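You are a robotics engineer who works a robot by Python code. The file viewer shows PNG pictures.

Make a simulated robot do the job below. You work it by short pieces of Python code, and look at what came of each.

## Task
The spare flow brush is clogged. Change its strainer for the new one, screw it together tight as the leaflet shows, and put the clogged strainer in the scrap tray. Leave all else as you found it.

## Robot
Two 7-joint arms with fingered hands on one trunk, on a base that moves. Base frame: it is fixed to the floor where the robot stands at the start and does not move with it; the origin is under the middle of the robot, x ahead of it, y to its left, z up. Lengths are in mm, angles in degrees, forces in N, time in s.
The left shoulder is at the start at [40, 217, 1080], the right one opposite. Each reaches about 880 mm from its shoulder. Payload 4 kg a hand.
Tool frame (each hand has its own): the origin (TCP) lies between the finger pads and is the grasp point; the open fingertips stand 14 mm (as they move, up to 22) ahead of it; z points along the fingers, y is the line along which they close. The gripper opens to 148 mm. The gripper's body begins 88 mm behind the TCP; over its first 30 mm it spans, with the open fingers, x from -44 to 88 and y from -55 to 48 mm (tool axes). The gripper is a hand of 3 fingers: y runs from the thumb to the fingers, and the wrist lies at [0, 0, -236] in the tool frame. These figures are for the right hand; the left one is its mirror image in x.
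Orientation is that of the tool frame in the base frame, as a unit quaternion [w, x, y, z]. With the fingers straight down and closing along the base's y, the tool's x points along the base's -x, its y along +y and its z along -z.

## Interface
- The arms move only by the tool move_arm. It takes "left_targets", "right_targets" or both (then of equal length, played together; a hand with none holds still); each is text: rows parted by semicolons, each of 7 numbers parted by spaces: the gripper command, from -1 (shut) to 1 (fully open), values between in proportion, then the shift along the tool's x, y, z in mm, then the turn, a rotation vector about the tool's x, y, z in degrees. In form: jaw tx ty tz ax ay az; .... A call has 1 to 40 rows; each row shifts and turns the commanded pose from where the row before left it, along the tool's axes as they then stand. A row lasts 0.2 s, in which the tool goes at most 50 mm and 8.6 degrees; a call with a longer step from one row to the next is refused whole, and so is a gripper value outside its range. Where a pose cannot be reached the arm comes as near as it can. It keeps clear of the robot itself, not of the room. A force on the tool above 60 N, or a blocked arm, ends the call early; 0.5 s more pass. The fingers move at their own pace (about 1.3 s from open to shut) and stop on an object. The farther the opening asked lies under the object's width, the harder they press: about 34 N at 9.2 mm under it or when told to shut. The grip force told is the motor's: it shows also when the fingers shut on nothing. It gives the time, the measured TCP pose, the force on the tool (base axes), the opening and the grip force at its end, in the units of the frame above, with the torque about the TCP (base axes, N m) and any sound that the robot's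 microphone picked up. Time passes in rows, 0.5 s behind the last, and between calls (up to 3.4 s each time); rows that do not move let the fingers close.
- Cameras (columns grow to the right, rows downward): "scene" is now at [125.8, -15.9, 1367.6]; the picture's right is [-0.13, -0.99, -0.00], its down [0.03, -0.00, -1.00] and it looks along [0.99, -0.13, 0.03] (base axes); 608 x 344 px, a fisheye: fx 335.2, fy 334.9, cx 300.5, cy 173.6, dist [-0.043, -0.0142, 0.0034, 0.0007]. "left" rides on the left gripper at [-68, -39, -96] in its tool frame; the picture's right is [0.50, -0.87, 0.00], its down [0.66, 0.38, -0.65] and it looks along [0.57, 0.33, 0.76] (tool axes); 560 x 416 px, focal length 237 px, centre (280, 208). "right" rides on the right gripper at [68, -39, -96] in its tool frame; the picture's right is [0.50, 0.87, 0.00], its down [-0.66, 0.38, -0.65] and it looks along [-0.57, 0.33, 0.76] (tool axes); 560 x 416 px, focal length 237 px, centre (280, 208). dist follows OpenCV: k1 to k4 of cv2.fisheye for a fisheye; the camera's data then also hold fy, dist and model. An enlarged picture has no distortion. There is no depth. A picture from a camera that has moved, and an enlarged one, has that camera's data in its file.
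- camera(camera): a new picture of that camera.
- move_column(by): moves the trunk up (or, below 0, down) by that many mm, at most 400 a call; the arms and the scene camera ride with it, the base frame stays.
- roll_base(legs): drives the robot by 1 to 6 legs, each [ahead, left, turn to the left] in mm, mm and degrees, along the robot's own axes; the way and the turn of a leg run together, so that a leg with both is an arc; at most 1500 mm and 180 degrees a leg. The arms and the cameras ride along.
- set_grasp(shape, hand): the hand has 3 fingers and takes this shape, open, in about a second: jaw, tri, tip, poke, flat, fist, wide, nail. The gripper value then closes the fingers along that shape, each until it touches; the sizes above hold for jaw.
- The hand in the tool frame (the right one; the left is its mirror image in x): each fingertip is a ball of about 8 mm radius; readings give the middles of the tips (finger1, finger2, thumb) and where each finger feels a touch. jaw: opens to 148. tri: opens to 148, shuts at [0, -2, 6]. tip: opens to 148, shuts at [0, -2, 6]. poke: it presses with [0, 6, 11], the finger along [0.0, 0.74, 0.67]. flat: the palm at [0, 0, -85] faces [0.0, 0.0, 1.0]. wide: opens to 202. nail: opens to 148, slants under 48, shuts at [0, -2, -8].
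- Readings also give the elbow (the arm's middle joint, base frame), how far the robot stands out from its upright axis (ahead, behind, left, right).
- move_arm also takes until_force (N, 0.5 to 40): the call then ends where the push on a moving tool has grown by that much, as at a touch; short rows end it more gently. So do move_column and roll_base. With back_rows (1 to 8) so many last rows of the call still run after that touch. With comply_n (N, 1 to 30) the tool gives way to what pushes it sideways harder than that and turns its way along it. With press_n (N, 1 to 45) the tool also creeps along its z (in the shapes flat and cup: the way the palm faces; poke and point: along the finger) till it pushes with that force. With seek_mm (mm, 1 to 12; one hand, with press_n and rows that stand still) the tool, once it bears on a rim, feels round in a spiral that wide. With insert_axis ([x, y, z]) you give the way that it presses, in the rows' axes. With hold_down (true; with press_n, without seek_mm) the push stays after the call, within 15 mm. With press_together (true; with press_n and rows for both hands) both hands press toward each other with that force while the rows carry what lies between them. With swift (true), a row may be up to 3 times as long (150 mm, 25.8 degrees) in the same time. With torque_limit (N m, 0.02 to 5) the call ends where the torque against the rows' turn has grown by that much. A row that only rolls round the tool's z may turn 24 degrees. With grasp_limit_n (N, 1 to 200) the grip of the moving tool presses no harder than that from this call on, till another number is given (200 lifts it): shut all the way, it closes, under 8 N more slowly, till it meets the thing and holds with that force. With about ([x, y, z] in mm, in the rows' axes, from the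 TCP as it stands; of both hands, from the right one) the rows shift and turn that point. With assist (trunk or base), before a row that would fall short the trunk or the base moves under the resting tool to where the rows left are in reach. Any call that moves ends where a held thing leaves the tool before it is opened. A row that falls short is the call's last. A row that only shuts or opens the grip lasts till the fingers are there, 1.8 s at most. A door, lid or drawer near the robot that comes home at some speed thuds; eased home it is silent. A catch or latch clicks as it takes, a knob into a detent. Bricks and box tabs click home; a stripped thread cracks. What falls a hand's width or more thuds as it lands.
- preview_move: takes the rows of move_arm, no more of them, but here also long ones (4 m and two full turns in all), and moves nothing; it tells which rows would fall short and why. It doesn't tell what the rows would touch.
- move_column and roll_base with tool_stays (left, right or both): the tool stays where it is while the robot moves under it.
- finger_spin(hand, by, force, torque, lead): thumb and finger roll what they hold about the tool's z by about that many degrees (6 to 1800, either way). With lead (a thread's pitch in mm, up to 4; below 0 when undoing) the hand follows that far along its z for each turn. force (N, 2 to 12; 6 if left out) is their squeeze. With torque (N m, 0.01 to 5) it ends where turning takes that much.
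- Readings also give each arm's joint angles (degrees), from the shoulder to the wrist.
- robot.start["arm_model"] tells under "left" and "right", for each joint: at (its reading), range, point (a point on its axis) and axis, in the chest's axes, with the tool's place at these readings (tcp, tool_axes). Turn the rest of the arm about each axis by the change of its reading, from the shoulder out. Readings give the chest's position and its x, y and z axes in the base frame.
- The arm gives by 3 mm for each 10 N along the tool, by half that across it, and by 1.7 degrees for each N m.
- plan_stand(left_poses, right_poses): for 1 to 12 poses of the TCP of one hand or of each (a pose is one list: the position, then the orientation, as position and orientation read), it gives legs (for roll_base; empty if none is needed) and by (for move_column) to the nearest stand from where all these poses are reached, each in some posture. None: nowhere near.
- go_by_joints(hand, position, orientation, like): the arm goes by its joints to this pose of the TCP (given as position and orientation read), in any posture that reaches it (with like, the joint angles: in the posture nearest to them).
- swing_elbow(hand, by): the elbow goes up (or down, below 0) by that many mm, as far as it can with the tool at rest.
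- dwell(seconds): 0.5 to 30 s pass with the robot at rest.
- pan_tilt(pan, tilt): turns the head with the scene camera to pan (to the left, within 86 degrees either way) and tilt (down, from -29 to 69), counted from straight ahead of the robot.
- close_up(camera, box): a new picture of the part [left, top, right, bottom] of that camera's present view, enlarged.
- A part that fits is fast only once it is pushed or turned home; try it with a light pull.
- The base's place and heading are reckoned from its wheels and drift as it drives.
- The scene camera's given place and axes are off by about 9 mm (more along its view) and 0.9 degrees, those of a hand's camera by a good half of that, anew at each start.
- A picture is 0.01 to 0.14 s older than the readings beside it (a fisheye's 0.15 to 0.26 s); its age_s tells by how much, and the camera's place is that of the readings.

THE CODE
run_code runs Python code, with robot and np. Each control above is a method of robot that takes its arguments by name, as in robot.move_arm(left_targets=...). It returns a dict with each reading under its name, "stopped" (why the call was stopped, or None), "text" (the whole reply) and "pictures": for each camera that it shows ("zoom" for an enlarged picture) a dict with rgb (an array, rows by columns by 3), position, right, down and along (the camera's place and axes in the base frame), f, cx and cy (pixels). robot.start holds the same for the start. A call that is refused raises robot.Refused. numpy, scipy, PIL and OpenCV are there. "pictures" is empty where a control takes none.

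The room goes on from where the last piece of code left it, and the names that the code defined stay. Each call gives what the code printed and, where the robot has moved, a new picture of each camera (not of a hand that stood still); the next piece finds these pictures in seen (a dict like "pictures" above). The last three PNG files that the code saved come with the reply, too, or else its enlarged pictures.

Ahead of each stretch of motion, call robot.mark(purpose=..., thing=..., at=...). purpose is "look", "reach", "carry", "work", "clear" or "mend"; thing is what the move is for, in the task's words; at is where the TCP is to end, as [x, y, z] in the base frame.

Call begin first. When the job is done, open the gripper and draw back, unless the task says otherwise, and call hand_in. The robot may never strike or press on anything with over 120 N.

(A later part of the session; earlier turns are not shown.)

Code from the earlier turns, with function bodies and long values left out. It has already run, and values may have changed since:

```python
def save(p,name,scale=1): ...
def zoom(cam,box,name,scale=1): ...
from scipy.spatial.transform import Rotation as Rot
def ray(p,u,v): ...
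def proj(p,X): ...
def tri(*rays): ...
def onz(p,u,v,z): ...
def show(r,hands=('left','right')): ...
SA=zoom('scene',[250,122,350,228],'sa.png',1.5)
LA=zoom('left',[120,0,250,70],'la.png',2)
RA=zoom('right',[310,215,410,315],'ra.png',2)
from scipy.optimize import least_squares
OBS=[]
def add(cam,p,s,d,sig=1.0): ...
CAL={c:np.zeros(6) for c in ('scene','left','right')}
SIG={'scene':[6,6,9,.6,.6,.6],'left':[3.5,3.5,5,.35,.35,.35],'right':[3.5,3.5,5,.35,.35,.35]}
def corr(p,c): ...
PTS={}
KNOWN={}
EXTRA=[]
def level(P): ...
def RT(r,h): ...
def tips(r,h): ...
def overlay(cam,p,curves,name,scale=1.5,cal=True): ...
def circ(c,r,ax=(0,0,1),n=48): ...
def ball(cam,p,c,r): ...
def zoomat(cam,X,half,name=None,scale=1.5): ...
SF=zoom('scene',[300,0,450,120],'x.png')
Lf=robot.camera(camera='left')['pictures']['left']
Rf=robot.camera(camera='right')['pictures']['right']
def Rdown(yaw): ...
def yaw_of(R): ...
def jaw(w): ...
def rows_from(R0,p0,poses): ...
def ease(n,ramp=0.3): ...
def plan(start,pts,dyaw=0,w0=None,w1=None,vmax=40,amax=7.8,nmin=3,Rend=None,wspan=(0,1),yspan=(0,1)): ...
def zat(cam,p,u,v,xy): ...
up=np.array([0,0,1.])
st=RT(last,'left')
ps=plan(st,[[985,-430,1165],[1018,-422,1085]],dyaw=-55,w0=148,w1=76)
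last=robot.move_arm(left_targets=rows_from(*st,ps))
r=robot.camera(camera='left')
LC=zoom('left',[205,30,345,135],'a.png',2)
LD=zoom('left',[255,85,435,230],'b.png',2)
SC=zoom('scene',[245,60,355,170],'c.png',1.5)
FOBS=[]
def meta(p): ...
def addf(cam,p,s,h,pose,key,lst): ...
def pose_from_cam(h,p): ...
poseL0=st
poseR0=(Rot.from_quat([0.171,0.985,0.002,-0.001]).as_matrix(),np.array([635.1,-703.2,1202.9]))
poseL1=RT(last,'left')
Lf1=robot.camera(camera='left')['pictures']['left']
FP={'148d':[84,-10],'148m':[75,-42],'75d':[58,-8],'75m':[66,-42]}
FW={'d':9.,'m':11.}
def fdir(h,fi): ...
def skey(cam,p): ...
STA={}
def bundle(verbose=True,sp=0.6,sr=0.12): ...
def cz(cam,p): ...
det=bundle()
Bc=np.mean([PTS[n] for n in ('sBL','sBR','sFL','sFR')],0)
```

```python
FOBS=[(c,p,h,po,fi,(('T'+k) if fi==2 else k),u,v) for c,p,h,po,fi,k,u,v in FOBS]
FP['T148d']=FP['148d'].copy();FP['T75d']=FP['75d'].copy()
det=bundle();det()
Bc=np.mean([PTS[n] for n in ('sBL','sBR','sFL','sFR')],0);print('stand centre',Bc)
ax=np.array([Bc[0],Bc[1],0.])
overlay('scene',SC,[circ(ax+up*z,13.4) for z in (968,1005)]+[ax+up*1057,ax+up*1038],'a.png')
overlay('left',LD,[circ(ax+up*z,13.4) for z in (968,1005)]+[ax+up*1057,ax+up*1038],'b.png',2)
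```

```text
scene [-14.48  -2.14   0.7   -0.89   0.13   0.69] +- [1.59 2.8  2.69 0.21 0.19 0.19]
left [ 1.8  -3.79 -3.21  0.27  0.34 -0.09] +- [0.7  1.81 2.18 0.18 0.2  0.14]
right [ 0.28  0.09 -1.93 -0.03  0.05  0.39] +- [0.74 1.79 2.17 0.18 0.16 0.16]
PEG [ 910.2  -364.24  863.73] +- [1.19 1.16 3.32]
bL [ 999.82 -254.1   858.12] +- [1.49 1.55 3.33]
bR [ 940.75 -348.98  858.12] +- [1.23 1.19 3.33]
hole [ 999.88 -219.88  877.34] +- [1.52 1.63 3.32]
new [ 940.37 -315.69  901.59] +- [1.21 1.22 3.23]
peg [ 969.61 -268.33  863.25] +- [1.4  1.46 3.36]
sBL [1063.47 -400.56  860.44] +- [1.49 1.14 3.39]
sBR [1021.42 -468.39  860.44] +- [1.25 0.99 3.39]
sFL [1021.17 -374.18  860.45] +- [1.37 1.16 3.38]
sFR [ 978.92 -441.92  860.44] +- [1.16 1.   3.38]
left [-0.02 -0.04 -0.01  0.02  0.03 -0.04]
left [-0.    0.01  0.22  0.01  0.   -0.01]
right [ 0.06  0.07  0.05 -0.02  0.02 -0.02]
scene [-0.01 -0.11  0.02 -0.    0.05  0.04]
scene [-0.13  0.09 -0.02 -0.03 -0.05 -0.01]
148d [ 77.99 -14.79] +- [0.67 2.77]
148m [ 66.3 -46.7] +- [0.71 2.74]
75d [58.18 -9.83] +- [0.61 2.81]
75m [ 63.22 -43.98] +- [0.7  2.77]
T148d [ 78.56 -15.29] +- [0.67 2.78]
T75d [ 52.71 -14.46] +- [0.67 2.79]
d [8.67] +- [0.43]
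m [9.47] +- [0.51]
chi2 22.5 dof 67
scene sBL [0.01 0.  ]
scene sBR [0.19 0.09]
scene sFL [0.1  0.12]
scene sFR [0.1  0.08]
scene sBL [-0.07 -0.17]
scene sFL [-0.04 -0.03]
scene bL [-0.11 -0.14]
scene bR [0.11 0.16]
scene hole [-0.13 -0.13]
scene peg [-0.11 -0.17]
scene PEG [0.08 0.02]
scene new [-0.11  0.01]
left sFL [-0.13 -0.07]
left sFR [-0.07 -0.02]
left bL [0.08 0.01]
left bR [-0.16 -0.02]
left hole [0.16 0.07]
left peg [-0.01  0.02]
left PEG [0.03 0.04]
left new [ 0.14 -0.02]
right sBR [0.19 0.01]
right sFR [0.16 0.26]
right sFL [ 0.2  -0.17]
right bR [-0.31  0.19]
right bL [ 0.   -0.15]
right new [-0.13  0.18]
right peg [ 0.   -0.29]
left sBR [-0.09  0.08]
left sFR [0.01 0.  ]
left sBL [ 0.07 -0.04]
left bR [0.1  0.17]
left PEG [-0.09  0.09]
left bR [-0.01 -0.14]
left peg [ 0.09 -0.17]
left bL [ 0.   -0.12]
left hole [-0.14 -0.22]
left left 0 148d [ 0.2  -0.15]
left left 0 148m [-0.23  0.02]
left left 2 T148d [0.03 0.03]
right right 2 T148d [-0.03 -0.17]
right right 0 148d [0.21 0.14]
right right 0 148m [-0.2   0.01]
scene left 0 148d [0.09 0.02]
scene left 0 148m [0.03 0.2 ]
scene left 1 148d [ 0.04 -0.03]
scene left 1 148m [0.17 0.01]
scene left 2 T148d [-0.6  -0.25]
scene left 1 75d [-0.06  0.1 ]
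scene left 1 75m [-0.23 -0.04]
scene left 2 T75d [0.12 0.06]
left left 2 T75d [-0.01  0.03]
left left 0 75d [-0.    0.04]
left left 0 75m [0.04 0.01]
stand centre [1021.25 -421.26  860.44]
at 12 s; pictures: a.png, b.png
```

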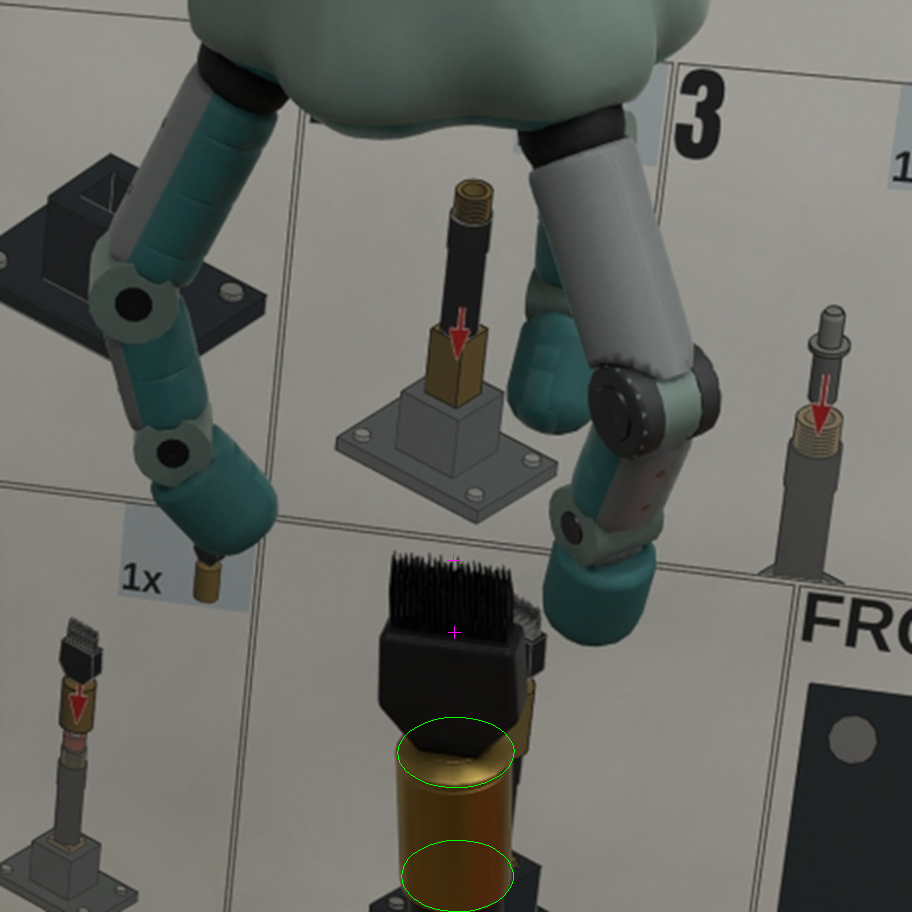

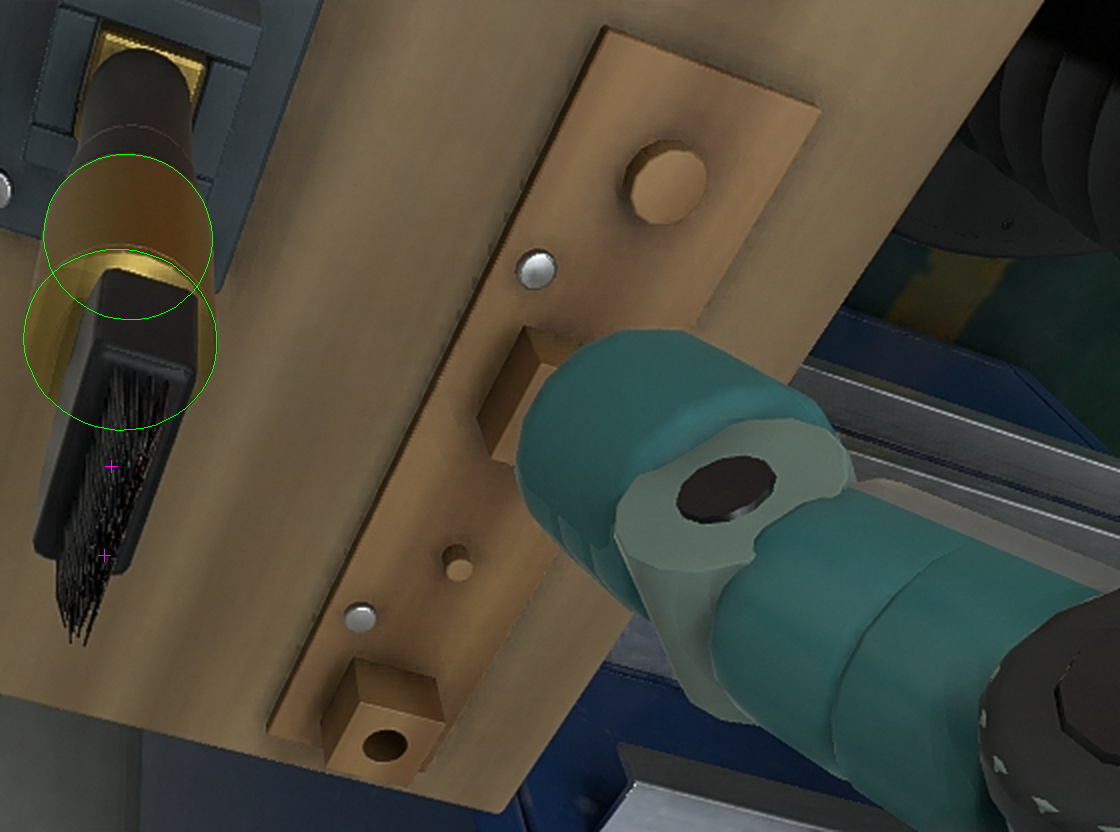

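```python
def camR(p):
    A=np.array([p['right'],p['down'],p['along']]).T;U,_,Vt=np.linalg.svd(A);return U@Vt
MOUNT={}
for h in ('left','right'):
    R,t=RT(robot.start,h);p=robot.start['pictures'][h]
    MOUNT[h]=(R.T@camR(p),R.T@(p['position']-t));print(h,MOUNT[h][1],np.round(MOUNT[h][0].T,4).tolist())
R,t=RT(last,'left');p=last['pictures']['left'];print(R.T@(p['position']-t),np.round((R.T@camR(p)).T,4).tolist())
def handpose(h,p):
    Rm,tm=MOUNT[h];R=camR(p)@Rm.T;return R,p['position']-R@tm
print(st[1],handpose('left',Lf)[1],poseR0[1],handpose('right',Rf)[1],handpose('left',Lf1)[1],handpose('left',LD)[1])
print(SF['position'],SA['position'],SC['position'])
```

```text
left [-66.53 -38.34 -95.41] [[0.5012, -0.8653, -0.0007], [0.6542, 0.3794, -0.6542], [0.5664, 0.3274, 0.7563]]
right [ 66.71 -38.43 -94.97] [[0.501, 0.8655, 0.0003], [-0.6535, 0.3785, -0.6555], [-0.5675, 0.3282, 0.7552]]
Traceback (most recent call last):
  File "code18", line 7, in <module>
    R,t=RT(last,'left');p=last['pictures']['left'];print(R.T@(p['position']-t),np.round((R.T@camR(p)).T,4).tolist())
                          ~~~~~~~~~~~~~~~~^^^^^^^^
KeyError: 'left'
at 12 s; pictures: none, as the robot has not moved
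```

```python
print(last['pictures'].keys(), seen.keys())
R,t=RT(last,'left');p=Lf1;print(R.T@(p['position']-t),np.round((R.T@camR(p)).T,4).tolist())
R,t=st;p=Lf;print(R.T@(p['position']-t),np.round((R.T@camR(p)).T,4).tolist())
R,t=poseR0;p=Rf;print(R.T@(p['position']-t),np.round((R.T@camR(p)).T,4).tolist())
R,t=RT(last,'right');p=robot.camera(camera='right')['pictures']['right'];print(R.T@(p['position']-t),np.round((R.T@camR(p)).T,4).tolist())
print(st[1],Lf['position'],LA['position'],Rf['position'],RA['position'],p['position'],LD['position'],Lf1['position'])
print(SF['position'],SA['position'],SC['position'])
print(robot.camera(camera='right').keys())
```

```text
dict_keys([]) dict_keys(['scene', 'right', 'left'])
[-67.73 -40.66 -96.45] [[0.5015, -0.8652, -0.0], [0.6547, 0.3795, -0.6538], [0.5656, 0.3278, 0.7567]]
[-67.13 -39.67 -96.24] [[0.5017, -0.865, 0.0004], [0.6554, 0.3798, -0.6528], [0.5646, 0.3278, 0.7575]]
[ 67.11 -38.68 -95.26] [[0.501, 0.8654, 0.0026], [-0.6531, 0.3801, -0.6549], [-0.5678, 0.3264, 0.7557]]
[ 65.35 -38.67 -96.11] [[0.501, 0.8655, 0.0009], [-0.6534, 0.3789, -0.6553], [-0.5675, 0.3277, 0.7553]]
[ 887.2 -452.1 1219. ] [ 937.6 -512.3 1314.8] [ 937.6 -512.3 1314.8] [ 559.  -717.4 1298.2] [ 559.  -717.4 1298.2] [ 559.  -717.1 1298.3] [ 995.7 -496.5 1181.2] [ 995.7 -496.5 1181.2]
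[ 554.1 -288.9 1368.3] [ 554.1 -288.9 1368.3] [ 554.7 -288.6 1368.2]
dict_keys(['stopped', 'text', 'taken', 'pictures'])
at 12 s; pictures: none, as the robot has not moved
```

```python
th=np.radians(40.88);c30,s30=np.cos(np.pi/6),0.5
for h,sg in (('left',-1),('right',1)):
    al=np.array([-sg*np.sin(th)*c30,np.sin(th)*s30,np.cos(th)]);ri=np.array([s30,sg*c30,0]);MOUNT[h]=(np.array([ri,np.cross(al,ri),al]).T,np.array([sg*67.55,-39,-96.]))
def now(h): return handpose(h,robot.camera(camera=h)['pictures'][h])
def tilt(R): return np.degrees(R[:2,2])
pL0,pR0,pL1=handpose('left',Lf),handpose('right',Rf),handpose('left',Lf1)
for n,a,b in (('L0',pL0,poseL0),('R0',pR0,poseR0),('L1',pL1,poseL1)): print(n,a[1],b[1],yaw_of(a[0]),yaw_of(b[0]),tilt(a[0]),tilt(b[0]))
FOBS=[(c,p,h,(pL0 if po is poseL0 else pR0 if po is poseR0 else pL1),fi,k,u,v) for c,p,h,po,fi,k,u,v in FOBS]
det=bundle(sp=0.25,sr=0.05)
Bc=np.mean([PTS[n] for n in ('sBL','sBR','sFL','sFR')],0);print('stand centre',Bc)
```

```text
Traceback (most recent call last):
  File "code20", line 6, in <module>
    pL0,pR0,pL1=handpose('left',Lf),handpose('right',Rf),handpose('left',Lf1)
                ^^^^^^^^
NameError: name 'handpose' is not defined
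at 12 s; pictures: none, as the robot has not moved
```

```python
def handpose(h,p):
    Rm,tm=MOUNT[h];R=camR(p)@Rm.T;return R,p['position']-R@tm
pL0,pR0,pL1=handpose('left',Lf),handpose('right',Rf),handpose('left',Lf1)
for n,a,b in (('L0',pL0,poseL0),('R0',pR0,poseR0),('L1',pL1,poseL1)): print(n,a[1],b[1],yaw_of(a[0]),yaw_of(b[0]),tilt(a[0]),tilt(b[0]))
FOBS=[(c,p,h,(pL0 if po is poseL0 else pR0 if po is poseR0 else pL1),fi,k,u,v) for c,p,h,po,fi,k,u,v in FOBS]
det=bundle(sp=0.25,sr=0.05)
Bc=np.mean([PTS[n] for n in ('sBL','sBR','sFL','sFR')],0);print('stand centre',Bc)
```

```text
L0 [ 886.86 -452.62 1219.07] [ 887.2 -452.1 1219. ] -19.566915533955115 -19.452363227518195 [-0.09  0.19] [-0.19  0.26]
R0 [ 635.71 -703.19 1202.21] [ 635.1 -703.2 1202.9] -19.630213390364982 -19.697518620415053 [-0.01  0.1 ] [-0.07  0.25]
L1 [1014.76 -421.14 1084.98] [1016.2 -420.4 1084.6] -74.25077125487137 -74.15229572898001 [-0.08 -0.14] [-0.07 -0.09]
scene [-14.41  -1.55  -0.11  -0.8    0.18   0.81] +- [1.41 2.73 2.48 0.19 0.14 0.14]
left [ 2.57 -3.76 -3.84  0.21  0.27 -0.1 ] +- [0.6  1.81 2.16 0.13 0.15 0.11]
right [ 0.    0.09 -1.45 -0.09  0.12  0.37] +- [0.68 1.78 2.16 0.13 0.11 0.14]
PEG [ 909.87 -364.2   864.45] +- [0.78 0.86 3.07]
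bL [ 999.63 -254.14  858.97] +- [1.02 1.15 3.07]
bR [ 940.45 -349.01  858.96] +- [0.79 0.86 3.07]
hole [ 999.7  -219.96  878.29] +- [1.08 1.24 3.07]
new [ 940.13 -315.72  902.28] +- [0.83 0.92 3.02]
peg [ 969.39 -268.37  864.11] +- [0.96 1.1  3.09]
sBL [1063.12 -400.68  861.35] +- [0.93 0.77 3.13]
sBR [1020.97 -468.44  861.35] +- [0.74 0.62 3.13]
sFL [1020.82 -374.28  861.35] +- [0.86 0.81 3.13]
sFR [ 978.5  -441.97  861.34] +- [0.68 0.65 3.13]
left [-0.   -0.    0.01  0.    0.01 -0.01]
left [-0.02  0.    0.04  0.   -0.01  0.  ]
right [ 0.01  0.01  0.   -0.    0.01 -0.  ]
scene [ 0.03 -0.02 -0.    0.    0.02  0.01]
scene [-0.06  0.02  0.   -0.01 -0.02 -0.  ]
148d [ 78.17 -15.01] +- [0.62 2.76]
148m [ 66.4  -47.04] +- [0.67 2.74]
75d [ 58.06 -11.17] +- [0.57 2.8 ]
75m [ 62.99 -44.98] +- [0.65 2.76]
T148d [ 78.84 -15.23] +- [0.61 2.76]
T75d [ 51.84 -14.9 ] +- [0.61 2.79]
d [8.58] +- [0.42]
m [9.51] +- [0.5]
chi2 20.9 dof 67
stand centre [1020.85 -421.34  861.35]
at 12 s; pictures: none, as the robot has not moved
```

```python
AX=np.array([1020.9,-421.3,0.])
st=now('left')
ps=plan(st,[AX+[-1,0,1060],AX+up*992],dyaw=-20,w0=76,w1=46,vmax=25)
print(len(ps))
last=robot.move_arm(left_targets=rows_from(*st,ps));show(last,['left'])
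R,t=now('left');print(t,yaw_of(R),tilt(R))
LE=zoom('left',[180,100,380,250],'x.png',2)
SD=zoom('scene',[255,105,345,195],'x.png',1.5)
overlay('left',LE,[circ(AX+up*z,13.4) for z in (968.5,1005.5)],'a.png',2)
overlay('scene',SD,[circ(AX+up*z,13.4) for z in (968.5,1005.5)]+[ball('scene',SD,t+R@np.array(a),8) for a in last['left_fingertips']],'b.png')
```

```text
5
t 13.2 stopped None
left pos [1023.1 -422.1  992.4] q [0.0, 0.734, 0.68, 0.002] F [-1.3, -0.5, 0.0] T [0.02, 0.01, 0.01] w 46.6 g 0.0
   j [104.7, 5.6, -106.5, 57.4, -102.2, 103.3, -148.2] elbow [887.7, -171.6, 1240.9] tips [[-27.3, 16.4, 6.3], [26.4, 14.7, 5.9], [-0.3, -31.1, 5.8]]
   left joints allow a turn about the tool's z of: [20.0, -340.0]
   robot x, y, heading: [441.9, -248.6, -19.7]
   chest position: [445.5, -252.2, 1155.5]
[1021.07 -423.43  992.24] -94.39802635935646 [0.12 0.13]
at 13 s; pictures: scene, left, x.png, a.png, b.png
```

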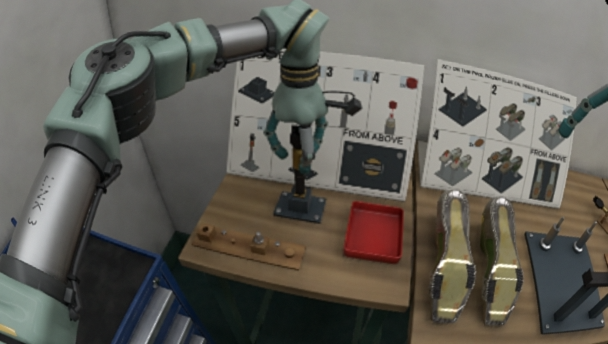

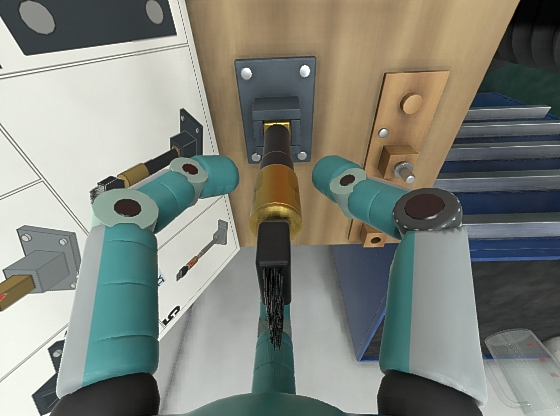

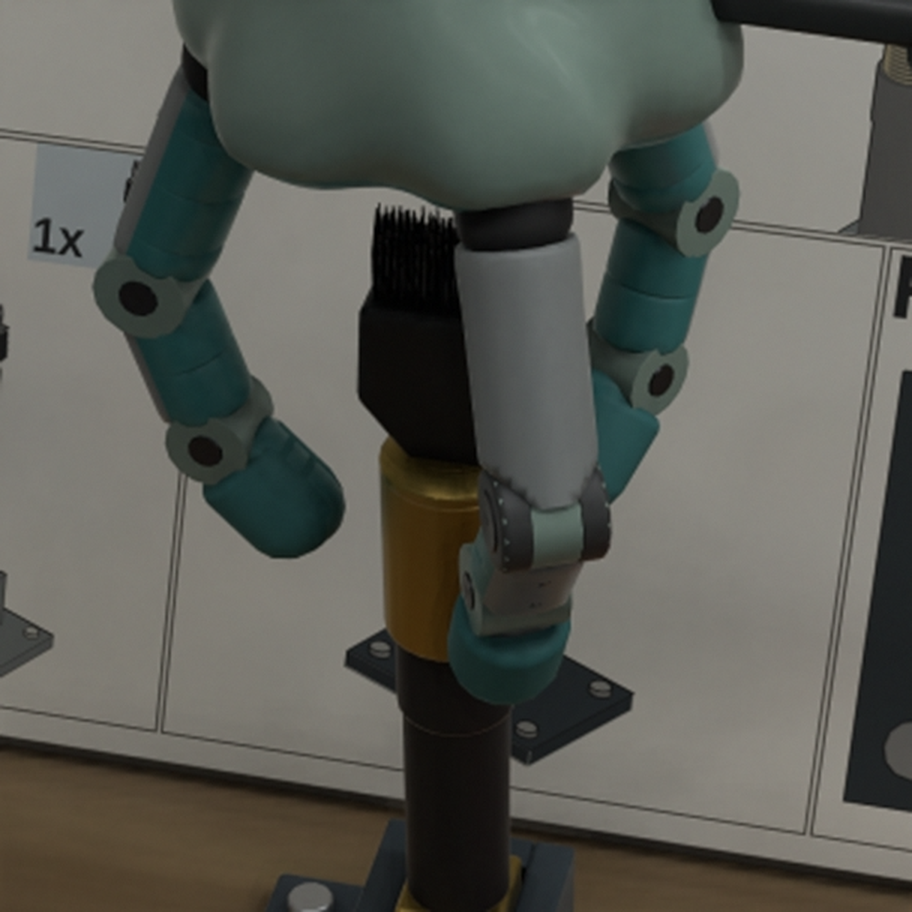

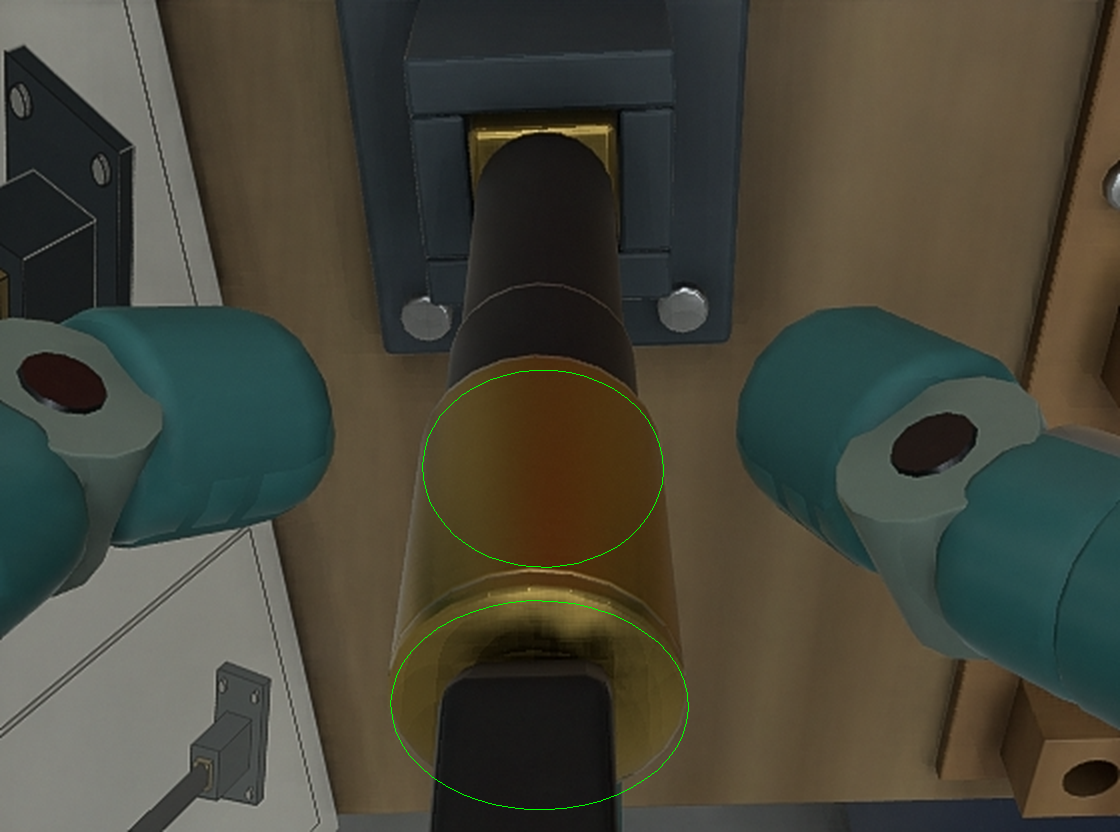

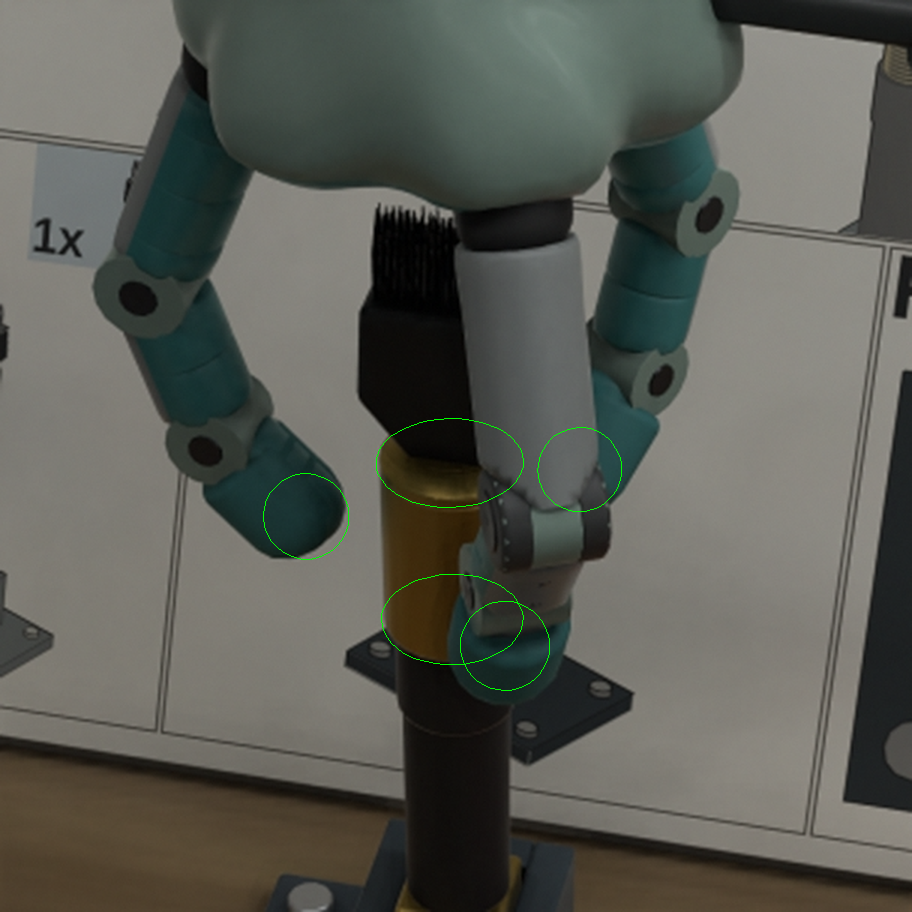

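```python
R,t=now('left');print(t,yaw_of(R),tilt(R))
print(handpose('left',LE)[1])
LE=zoom('left',[215,45,435,210],'a.png',2)
LF=zoom('left',[290,125,450,255],'b.png',2)
for p,s in ((LE,2),(LF,2)):
    print({n:np.round(proj(cz('left',p),X)*s).tolist() for n,X in PTS.items()})
```

```text
[1021.07 -423.43  992.24] -94.39802635935646 [0.12 0.13]
[1021.07 -423.43  992.24]
{'PEG': [1007.0, 304.0], 'bL': [751.0, 860.0], 'bR': [857.0, 450.0], 'hole': [818.0, 988.0], 'new': [993.0, 686.0], 'peg': [854.0, 787.0], 'sBL': [213.0, 573.0], 'sBR': [164.0, 152.0], 'sFL': [448.0, 564.0], 'sFR': [460.0, 139.0]}
{'PEG': [840.0, -126.0], 'bL': [514.0, 579.0], 'bR': [649.0, 59.0], 'hole': [599.0, 742.0], 'new': [822.0, 359.0], 'peg': [645.0, 487.0], 'sBL': [-168.0, 215.0], 'sBR': [-231.0, -319.0], 'sFL': [130.0, 204.0], 'sFR': [145.0, -336.0]}
at 13 s; pictures: a.png, b.png
```

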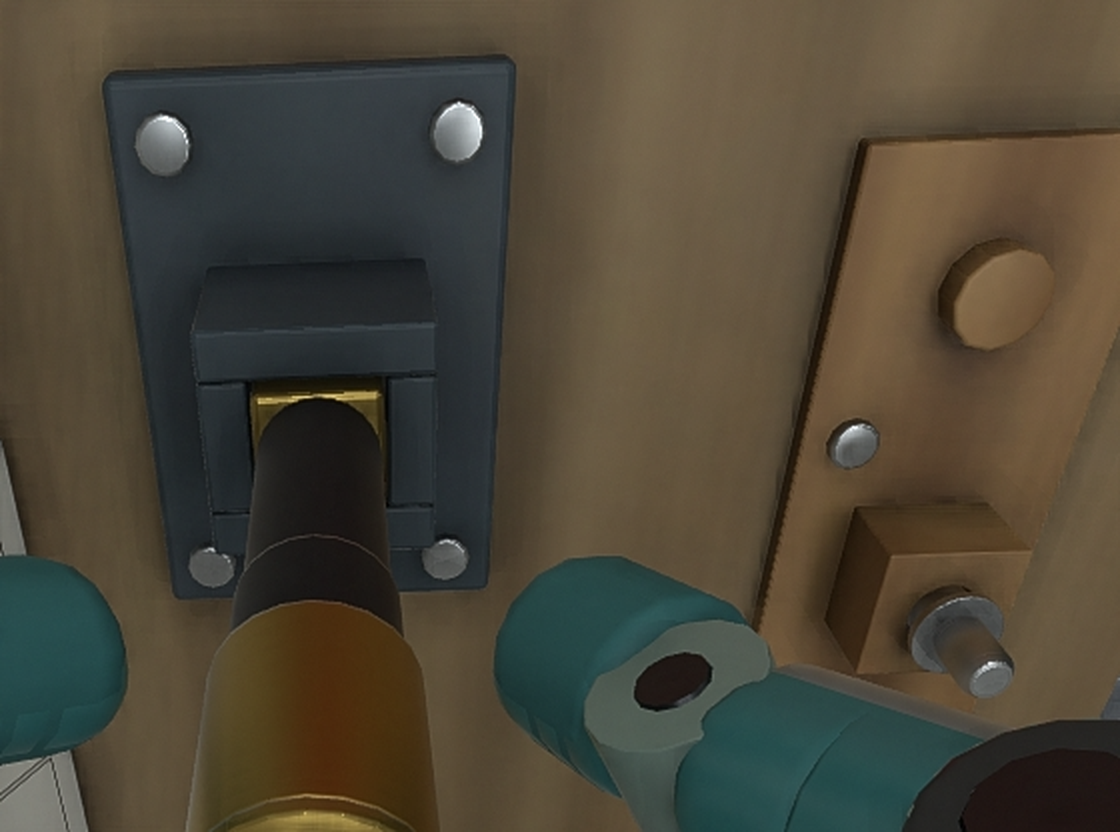

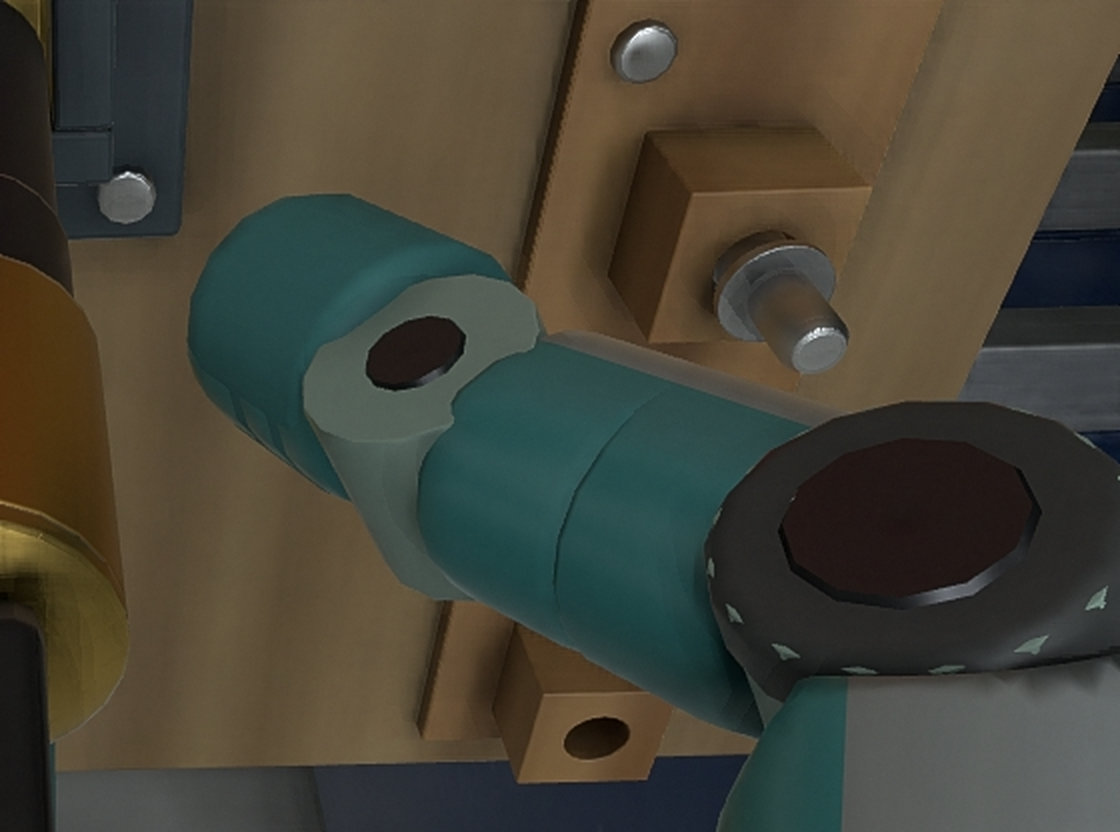

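```python
add('left',LE,2,{'sBR':(162,145),'sFR':(458,132),'sBL':(211,567),'sFL':(446,558),'PEG':(1003,297),'bR':(854,444),'new':(990,678)})
add('left',LF,2,{'hole':(597,738),'new':(819,350),'bR':(645,52),'sFL':(127,197)})
det=bundle(sp=0.7,sr=0.08)
Bc=np.mean([PTS[n] for n in ('sBL','sBR','sFL','sFR')],0);print('stand centre',Bc)
def truepose(h,p):
    # hand pose consistent with the fitted station error
    q=corr(p,STA.get(skey(h,p),np.zeros(6)));return handpose(h,q)
R,t=truepose('left',LE);print(t,tilt(R),'axis-tcp',Bc[:2]-t[:2])
```

```text
scene [-14.74  -1.61  -0.01  -0.83   0.25   0.77] +- [1.55 2.72 2.47 0.19 0.16 0.15]
left [ 2.64 -3.71 -3.74  0.29  0.3  -0.06] +- [0.63 1.8  2.15 0.14 0.17 0.12]
right [-0.02  0.1  -1.34 -0.03  0.07  0.35] +- [0.69 1.79 2.15 0.15 0.14 0.14]
PEG [ 909.75 -364.78  863.68] +- [0.88 0.86 3.05]
bL [ 999.49 -254.71  858.26] +- [1.12 1.15 3.06]
bR [ 940.34 -349.53  858.26] +- [0.9  0.87 3.06]
hole [ 999.58 -220.49  877.73] +- [1.16 1.23 3.07]
new [ 939.94 -316.28  901.61] +- [0.9  0.89 2.97]
peg [ 969.26 -268.91  863.39] +- [1.07 1.1  3.1 ]
sBL [1062.93 -401.31  860.76] +- [1.06 0.84 3.12]
sBR [1020.74 -469.02  860.76] +- [0.88 0.71 3.12]
sFL [1020.6  -374.91  860.76] +- [0.96 0.87 3.11]
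sFR [ 978.3  -442.54  860.76] +- [0.81 0.72 3.11]
left [ 0.07 -0.02  0.18 -0.    0.02 -0.02]
left [ 0.03  0.57  0.03 -0.01  0.01 -0.  ]
left [-0.2  -0.31  0.17  0.02 -0.02  0.  ]
right [ 0.06  0.06  0.02 -0.01  0.01 -0.  ]
scene [ 0.03 -0.05 -0.01 -0.01  0.03  0.02]
scene [-0.23  0.02  0.01 -0.   -0.03 -0.  ]
148d [ 78.11 -14.77] +- [0.59 2.76]
148m [ 66.33 -46.84] +- [0.63 2.74]
75d [ 57.99 -10.89] +- [0.54 2.8 ]
75m [ 62.93 -44.75] +- [0.62 2.76]
T148d [ 78.93 -15.19] +- [0.61 2.77]
T75d [ 51.93 -14.83] +- [0.62 2.79]
d [8.56] +- [0.42]
m [9.46] +- [0.5]
chi2 23.5 dof 89
stand centre [1020.64 -421.94  860.76]
[1021.29 -423.01  992.61] [0.13 0.14] axis-tcp [-0.65  1.07]
at 13 s; pictures: none, as the robot has not moved
```

```python
robot.mark(purpose="reach", thing="the brush head", at=[1020.6,-421.9,992])
d=R.T@np.array([-0.65,1.07,0])
last=robot.move_arm(left_targets='-0.6 %.2f %.2f 0 0 0 0; -1 0 0 0 0 0 0; -1 0 0 0 0 0 0; -1 0 0 0 0 0 0'%(d[0],d[1]));show(last,['left'])
R,t=now('left');print(t,yaw_of(R),tilt(R))
LG=zoom('left',[180,100,380,250],'a.png',2)
SD=zoom('scene',[255,105,345,195],'b.png',1.5)
```

```text
t 15.5 stopped None
left pos [1022.5 -421.4  991.8] q [0.0, 0.734, 0.68, 0.001] F [0.2, -1.0, 0.3] T [-0.02, -0.03, -0.05] w 23.2 g 25.6
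   j [104.8, 6.1, -106.4, 58.4, -102.2, 103.1, -147.7] elbow [890.9, -168.2, 1241.9] tips [[-14.0, 9.3, 4.7], [15.3, 8.5, 5.5], [-0.5, -17.8, 5.3]]
   left_mean force: [-0.03, -0.74, 0.05]
   left_touch: [[-10.7, 6.6, 5.1], [12.2, 6.1, 4.3], [0.0, -13.5, 4.8]]
   right_mean force: [-0.14, 0.09, 0.06]
   left joints allow a turn about the tool's z of: [20.0, -340.0]
   robot x, y, heading: [441.9, -248.6, -19.7]
   chest position: [445.8, -252.4, 1155.5]
[1020.74 -422.1   992.62] -94.49886072447832 [0.1  0.13]
at 16 s; pictures: scene, left, a.png, b.png
```

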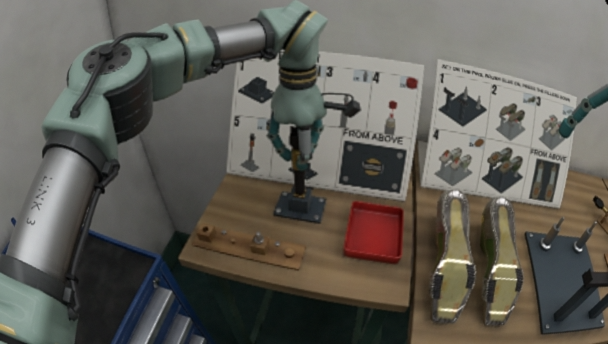

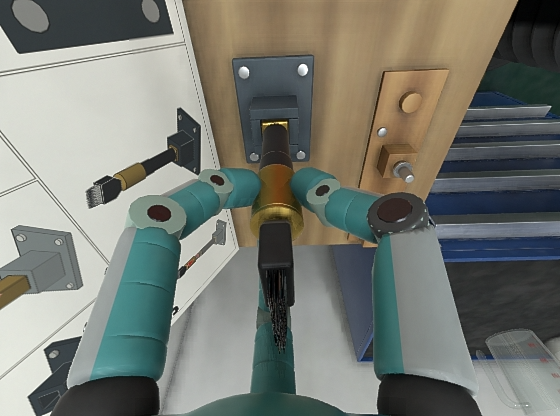

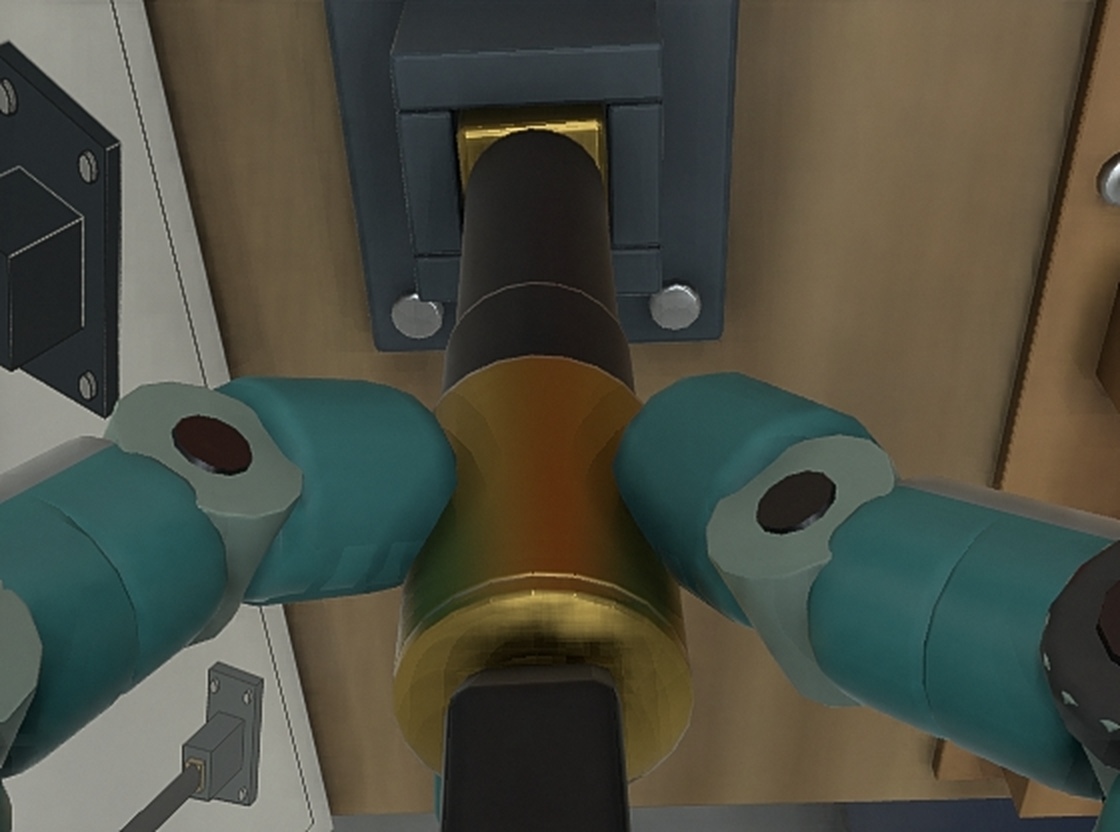

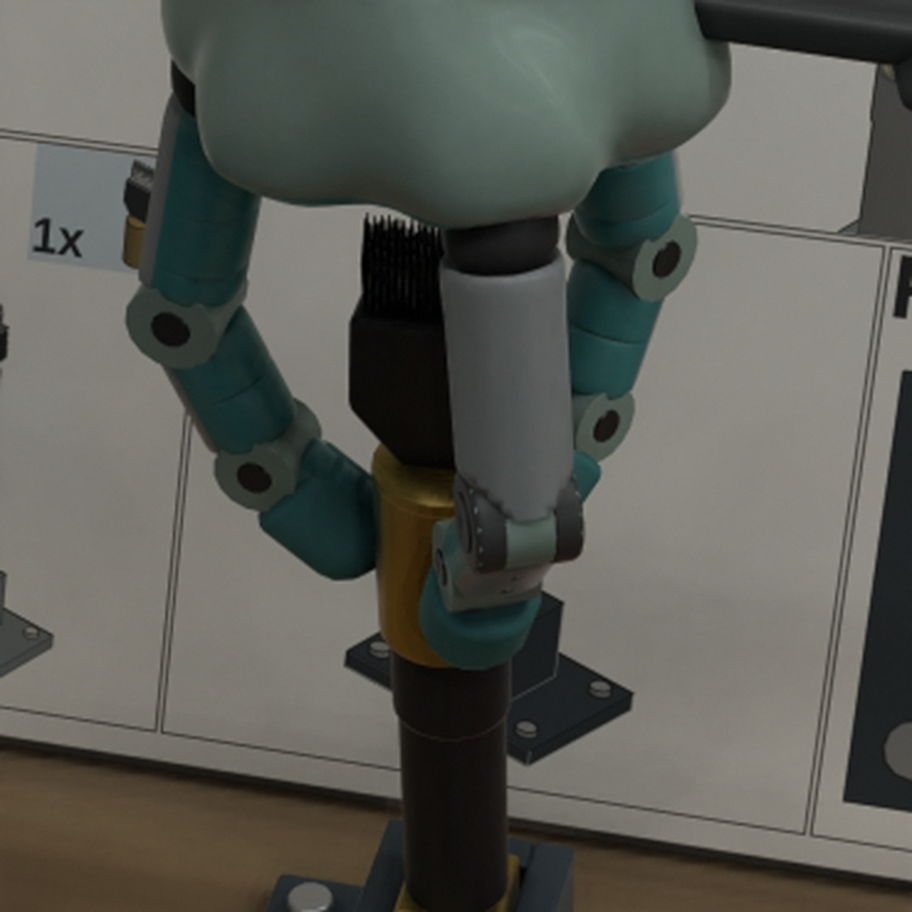

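```python
robot.mark(purpose="work", thing="unscrew the brush head", at=[1021,-422.5,993])
nvec=np.array([0.849,-0.529,0]);lvec=np.array([0.529,0.849,0])
def spin(h,ang,dp=(0,0,0),j=-1,steps=None,amax=22,j1=None,start=None):
    R0,p0=start or now(h)
    if steps is None:
        for n in range(2,60):
            s=ease(n,0.22)
            if np.abs(np.diff(np.r_[0,s*ang])).max()<=amax: break
    else: s=np.cumsum(steps)/np.sum(steps)
    js=[j]*len(s) if j1 is None else j+(j1-j)*s
    return rows_from(R0,p0,[(R0@Rot.from_euler('z',ang*a,degrees=True).as_matrix(),p0+np.array(dp)*a,b) for a,b in zip(s,js)])
rows=spin('left',-10,dp=1.0*nvec-0.8*lvec,steps=[1,1.5,1.5,1])
last=robot.move_arm(left_targets=rows);show(last,['left'])
R,t=now('left');print(t,yaw_of(R),tilt(R))
z=zoom('left',[180,100,380,250],'a.png',2)
```

```text
t 16.9 stopped None
left pos [1023.2 -421.1  991.8] q [0.0, 0.674, 0.739, 0.004] F [1.0, 1.3, -4.6] T [-0.02, -0.01, -0.21] w 24.3 g 33.6
   j [104.7, 6.0, -106.2, 58.2, -102.7, 103.3, -138.1] elbow [888.3, -169.0, 1240.8] tips [[-15.9, 6.9, 4.5], [12.2, 10.5, 4.4], [0.7, -18.3, 4.6]]
   left_touch: [[-11.7, 4.5, 5.7], [9.5, 6.5, 4.5], [-1.1, -13.6, 4.9]]
   left joints allow a turn about the tool's z of: [30.0, -330.0]
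   robot x, y, heading: [441.9, -248.6, -19.7]
   chest position: [446.2, -253.0, 1155.5]
[1022.32 -422.41  991.87] -84.77198609389164 [0.26 0.1 ]
at 17 s; pictures: scene, left, a.png
```

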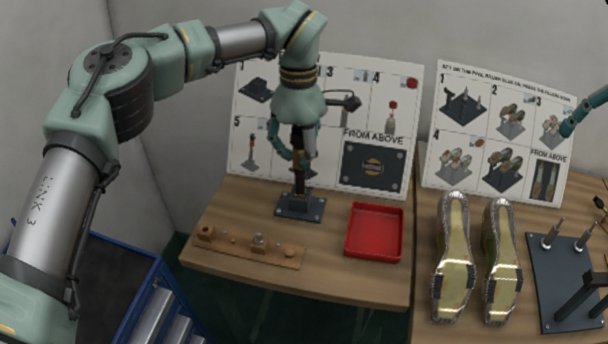

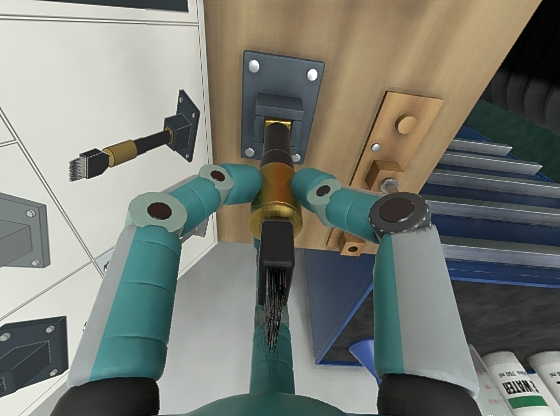

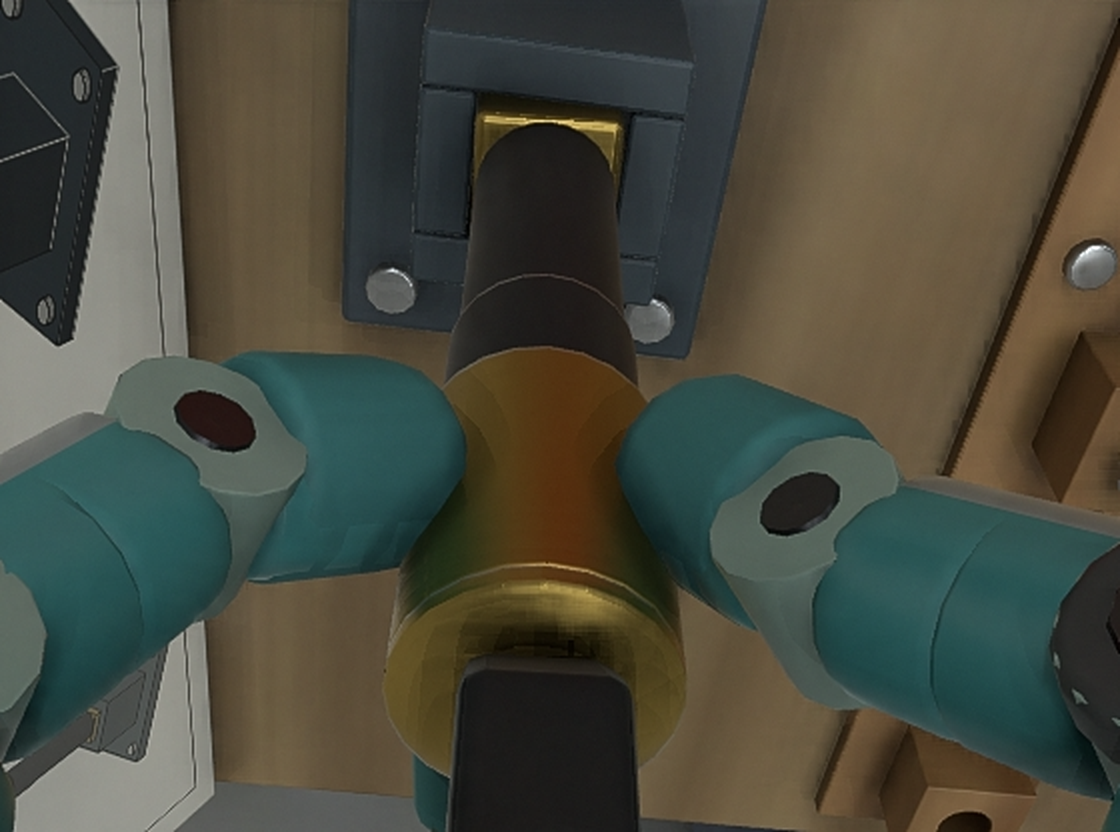

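```python
rows=spin('left',-25,steps=[1,1.5,1.5,1.5,1])
last=robot.move_arm(left_targets=rows);show(last,['left'])
R,t=now('left');print(t,yaw_of(R),tilt(R))
z=zoom('left',[180,100,380,250],'a.png',2)
```

```text
t 18.6 stopped None
left pos [1021.8 -422.   992.1] q [-0.001, 0.496, 0.868, 0.0] F [3.1, -2.2, -1.1] T [0.01, 0.06, 0.07] w 23.4 g 33.9
   j [103.7, 6.3, -103.7, 58.1, -105.2, 105.1, -113.4] elbow [892.5, -168.9, 1236.0] tips [[-8.0, 11.3, 4.0], [19.6, 3.7, 5.2], [-0.2, -18.1, 5.6]]
   left_touch: [[-5.8, 7.2, 4.3], [15.6, 2.1, 4.8], [0.8, -14.2, 5.3]]
   left joints allow a turn about the tool's z of: [50.0, -300.0]
   robot x, y, heading: [441.9, -248.7, -19.7]
   chest position: [445.8, -252.4, 1156.5]
[1021.69 -423.72  993.51] -59.39140193645391 [-0.05 -0.07]
at 19 s; pictures: scene, left, a.png
```

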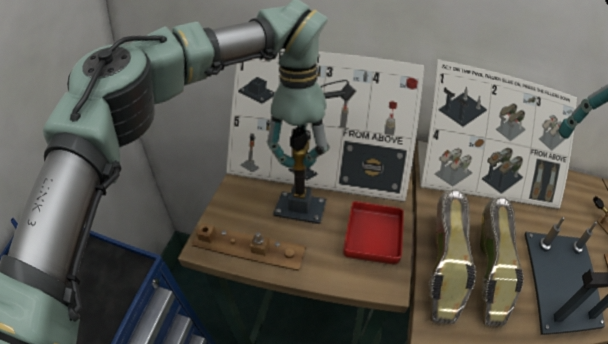

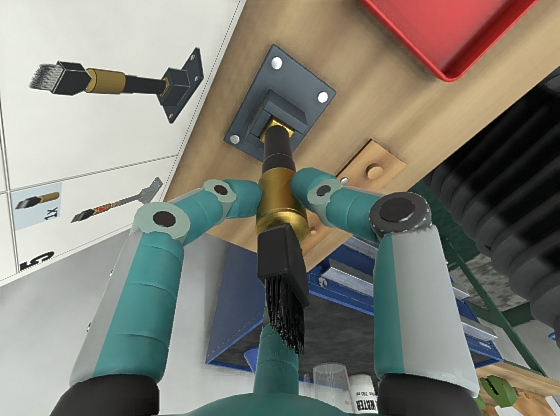

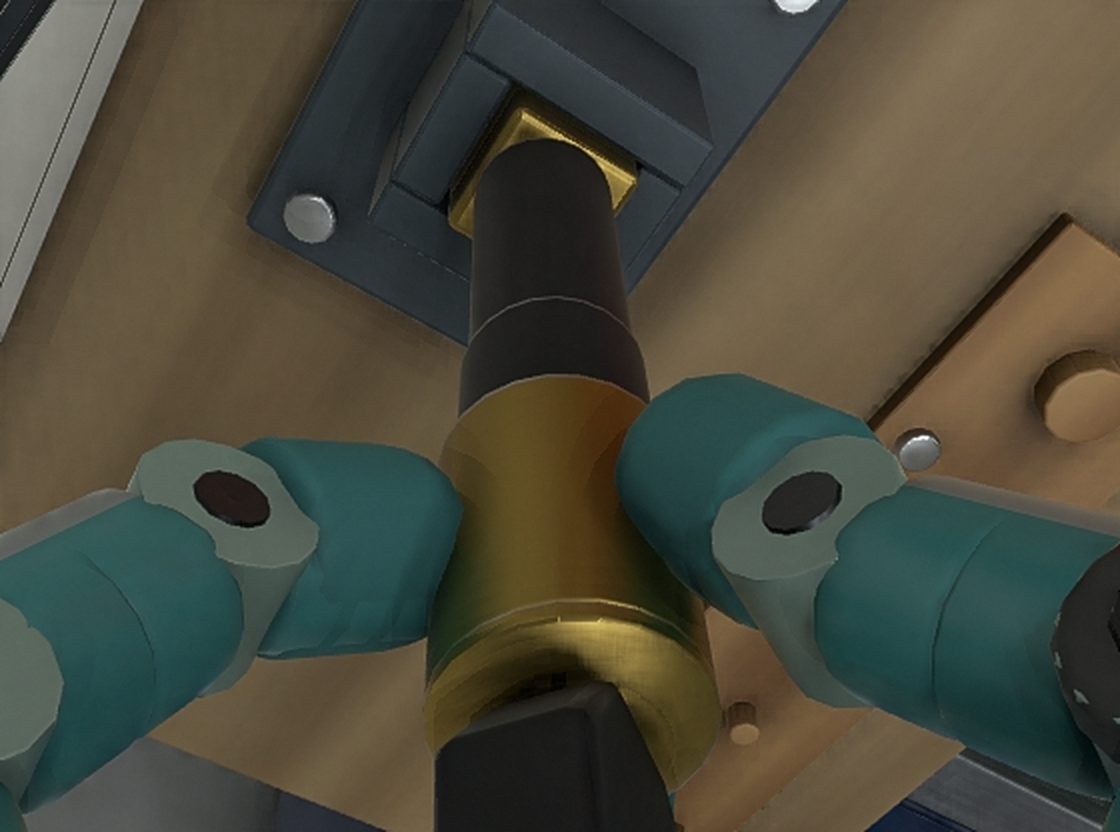

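```python
rows=spin('left',-285,dp=[0,0.7,1.2])
print(len(rows.split(';')))
last=robot.move_arm(left_targets=rows,grasp_limit_n=15);show(last,['left'])
R,t=now('left');print(t,yaw_of(R),tilt(R))
```

```text
16
t 22.6 stopped None
left pos [1022.4 -421.   995.6] q [-0.001, 0.922, 0.388, 0.001] F [0.7, -0.8, -2.8] T [-0.04, -0.02, 0.0] w 23.4 g 15.0
   j [91.5, 6.3, -76.2, 58.0, -142.5, 128.6, 160.2] elbow [899.1, -172.4, 1177.0] tips [[-14.2, 6.5, 5.1], [16.2, 6.8, 4.8], [-0.3, -19.3, 6.2]]
   left_touch: [[-10.3, 3.9, 4.7], [11.5, 3.3, 4.4], [-0.4, -15.5, 5.1]]
   left joints allow a turn about the tool's z of: [340.0, -20.0]
   robot x, y, heading: [441.9, -248.6, -19.7]
   chest position: [445.6, -252.5, 1159.3]
[1021.52 -420.5   995.47] -134.43588351660546 [-0.07  0.16]
at 23 s; pictures: scene, left
```

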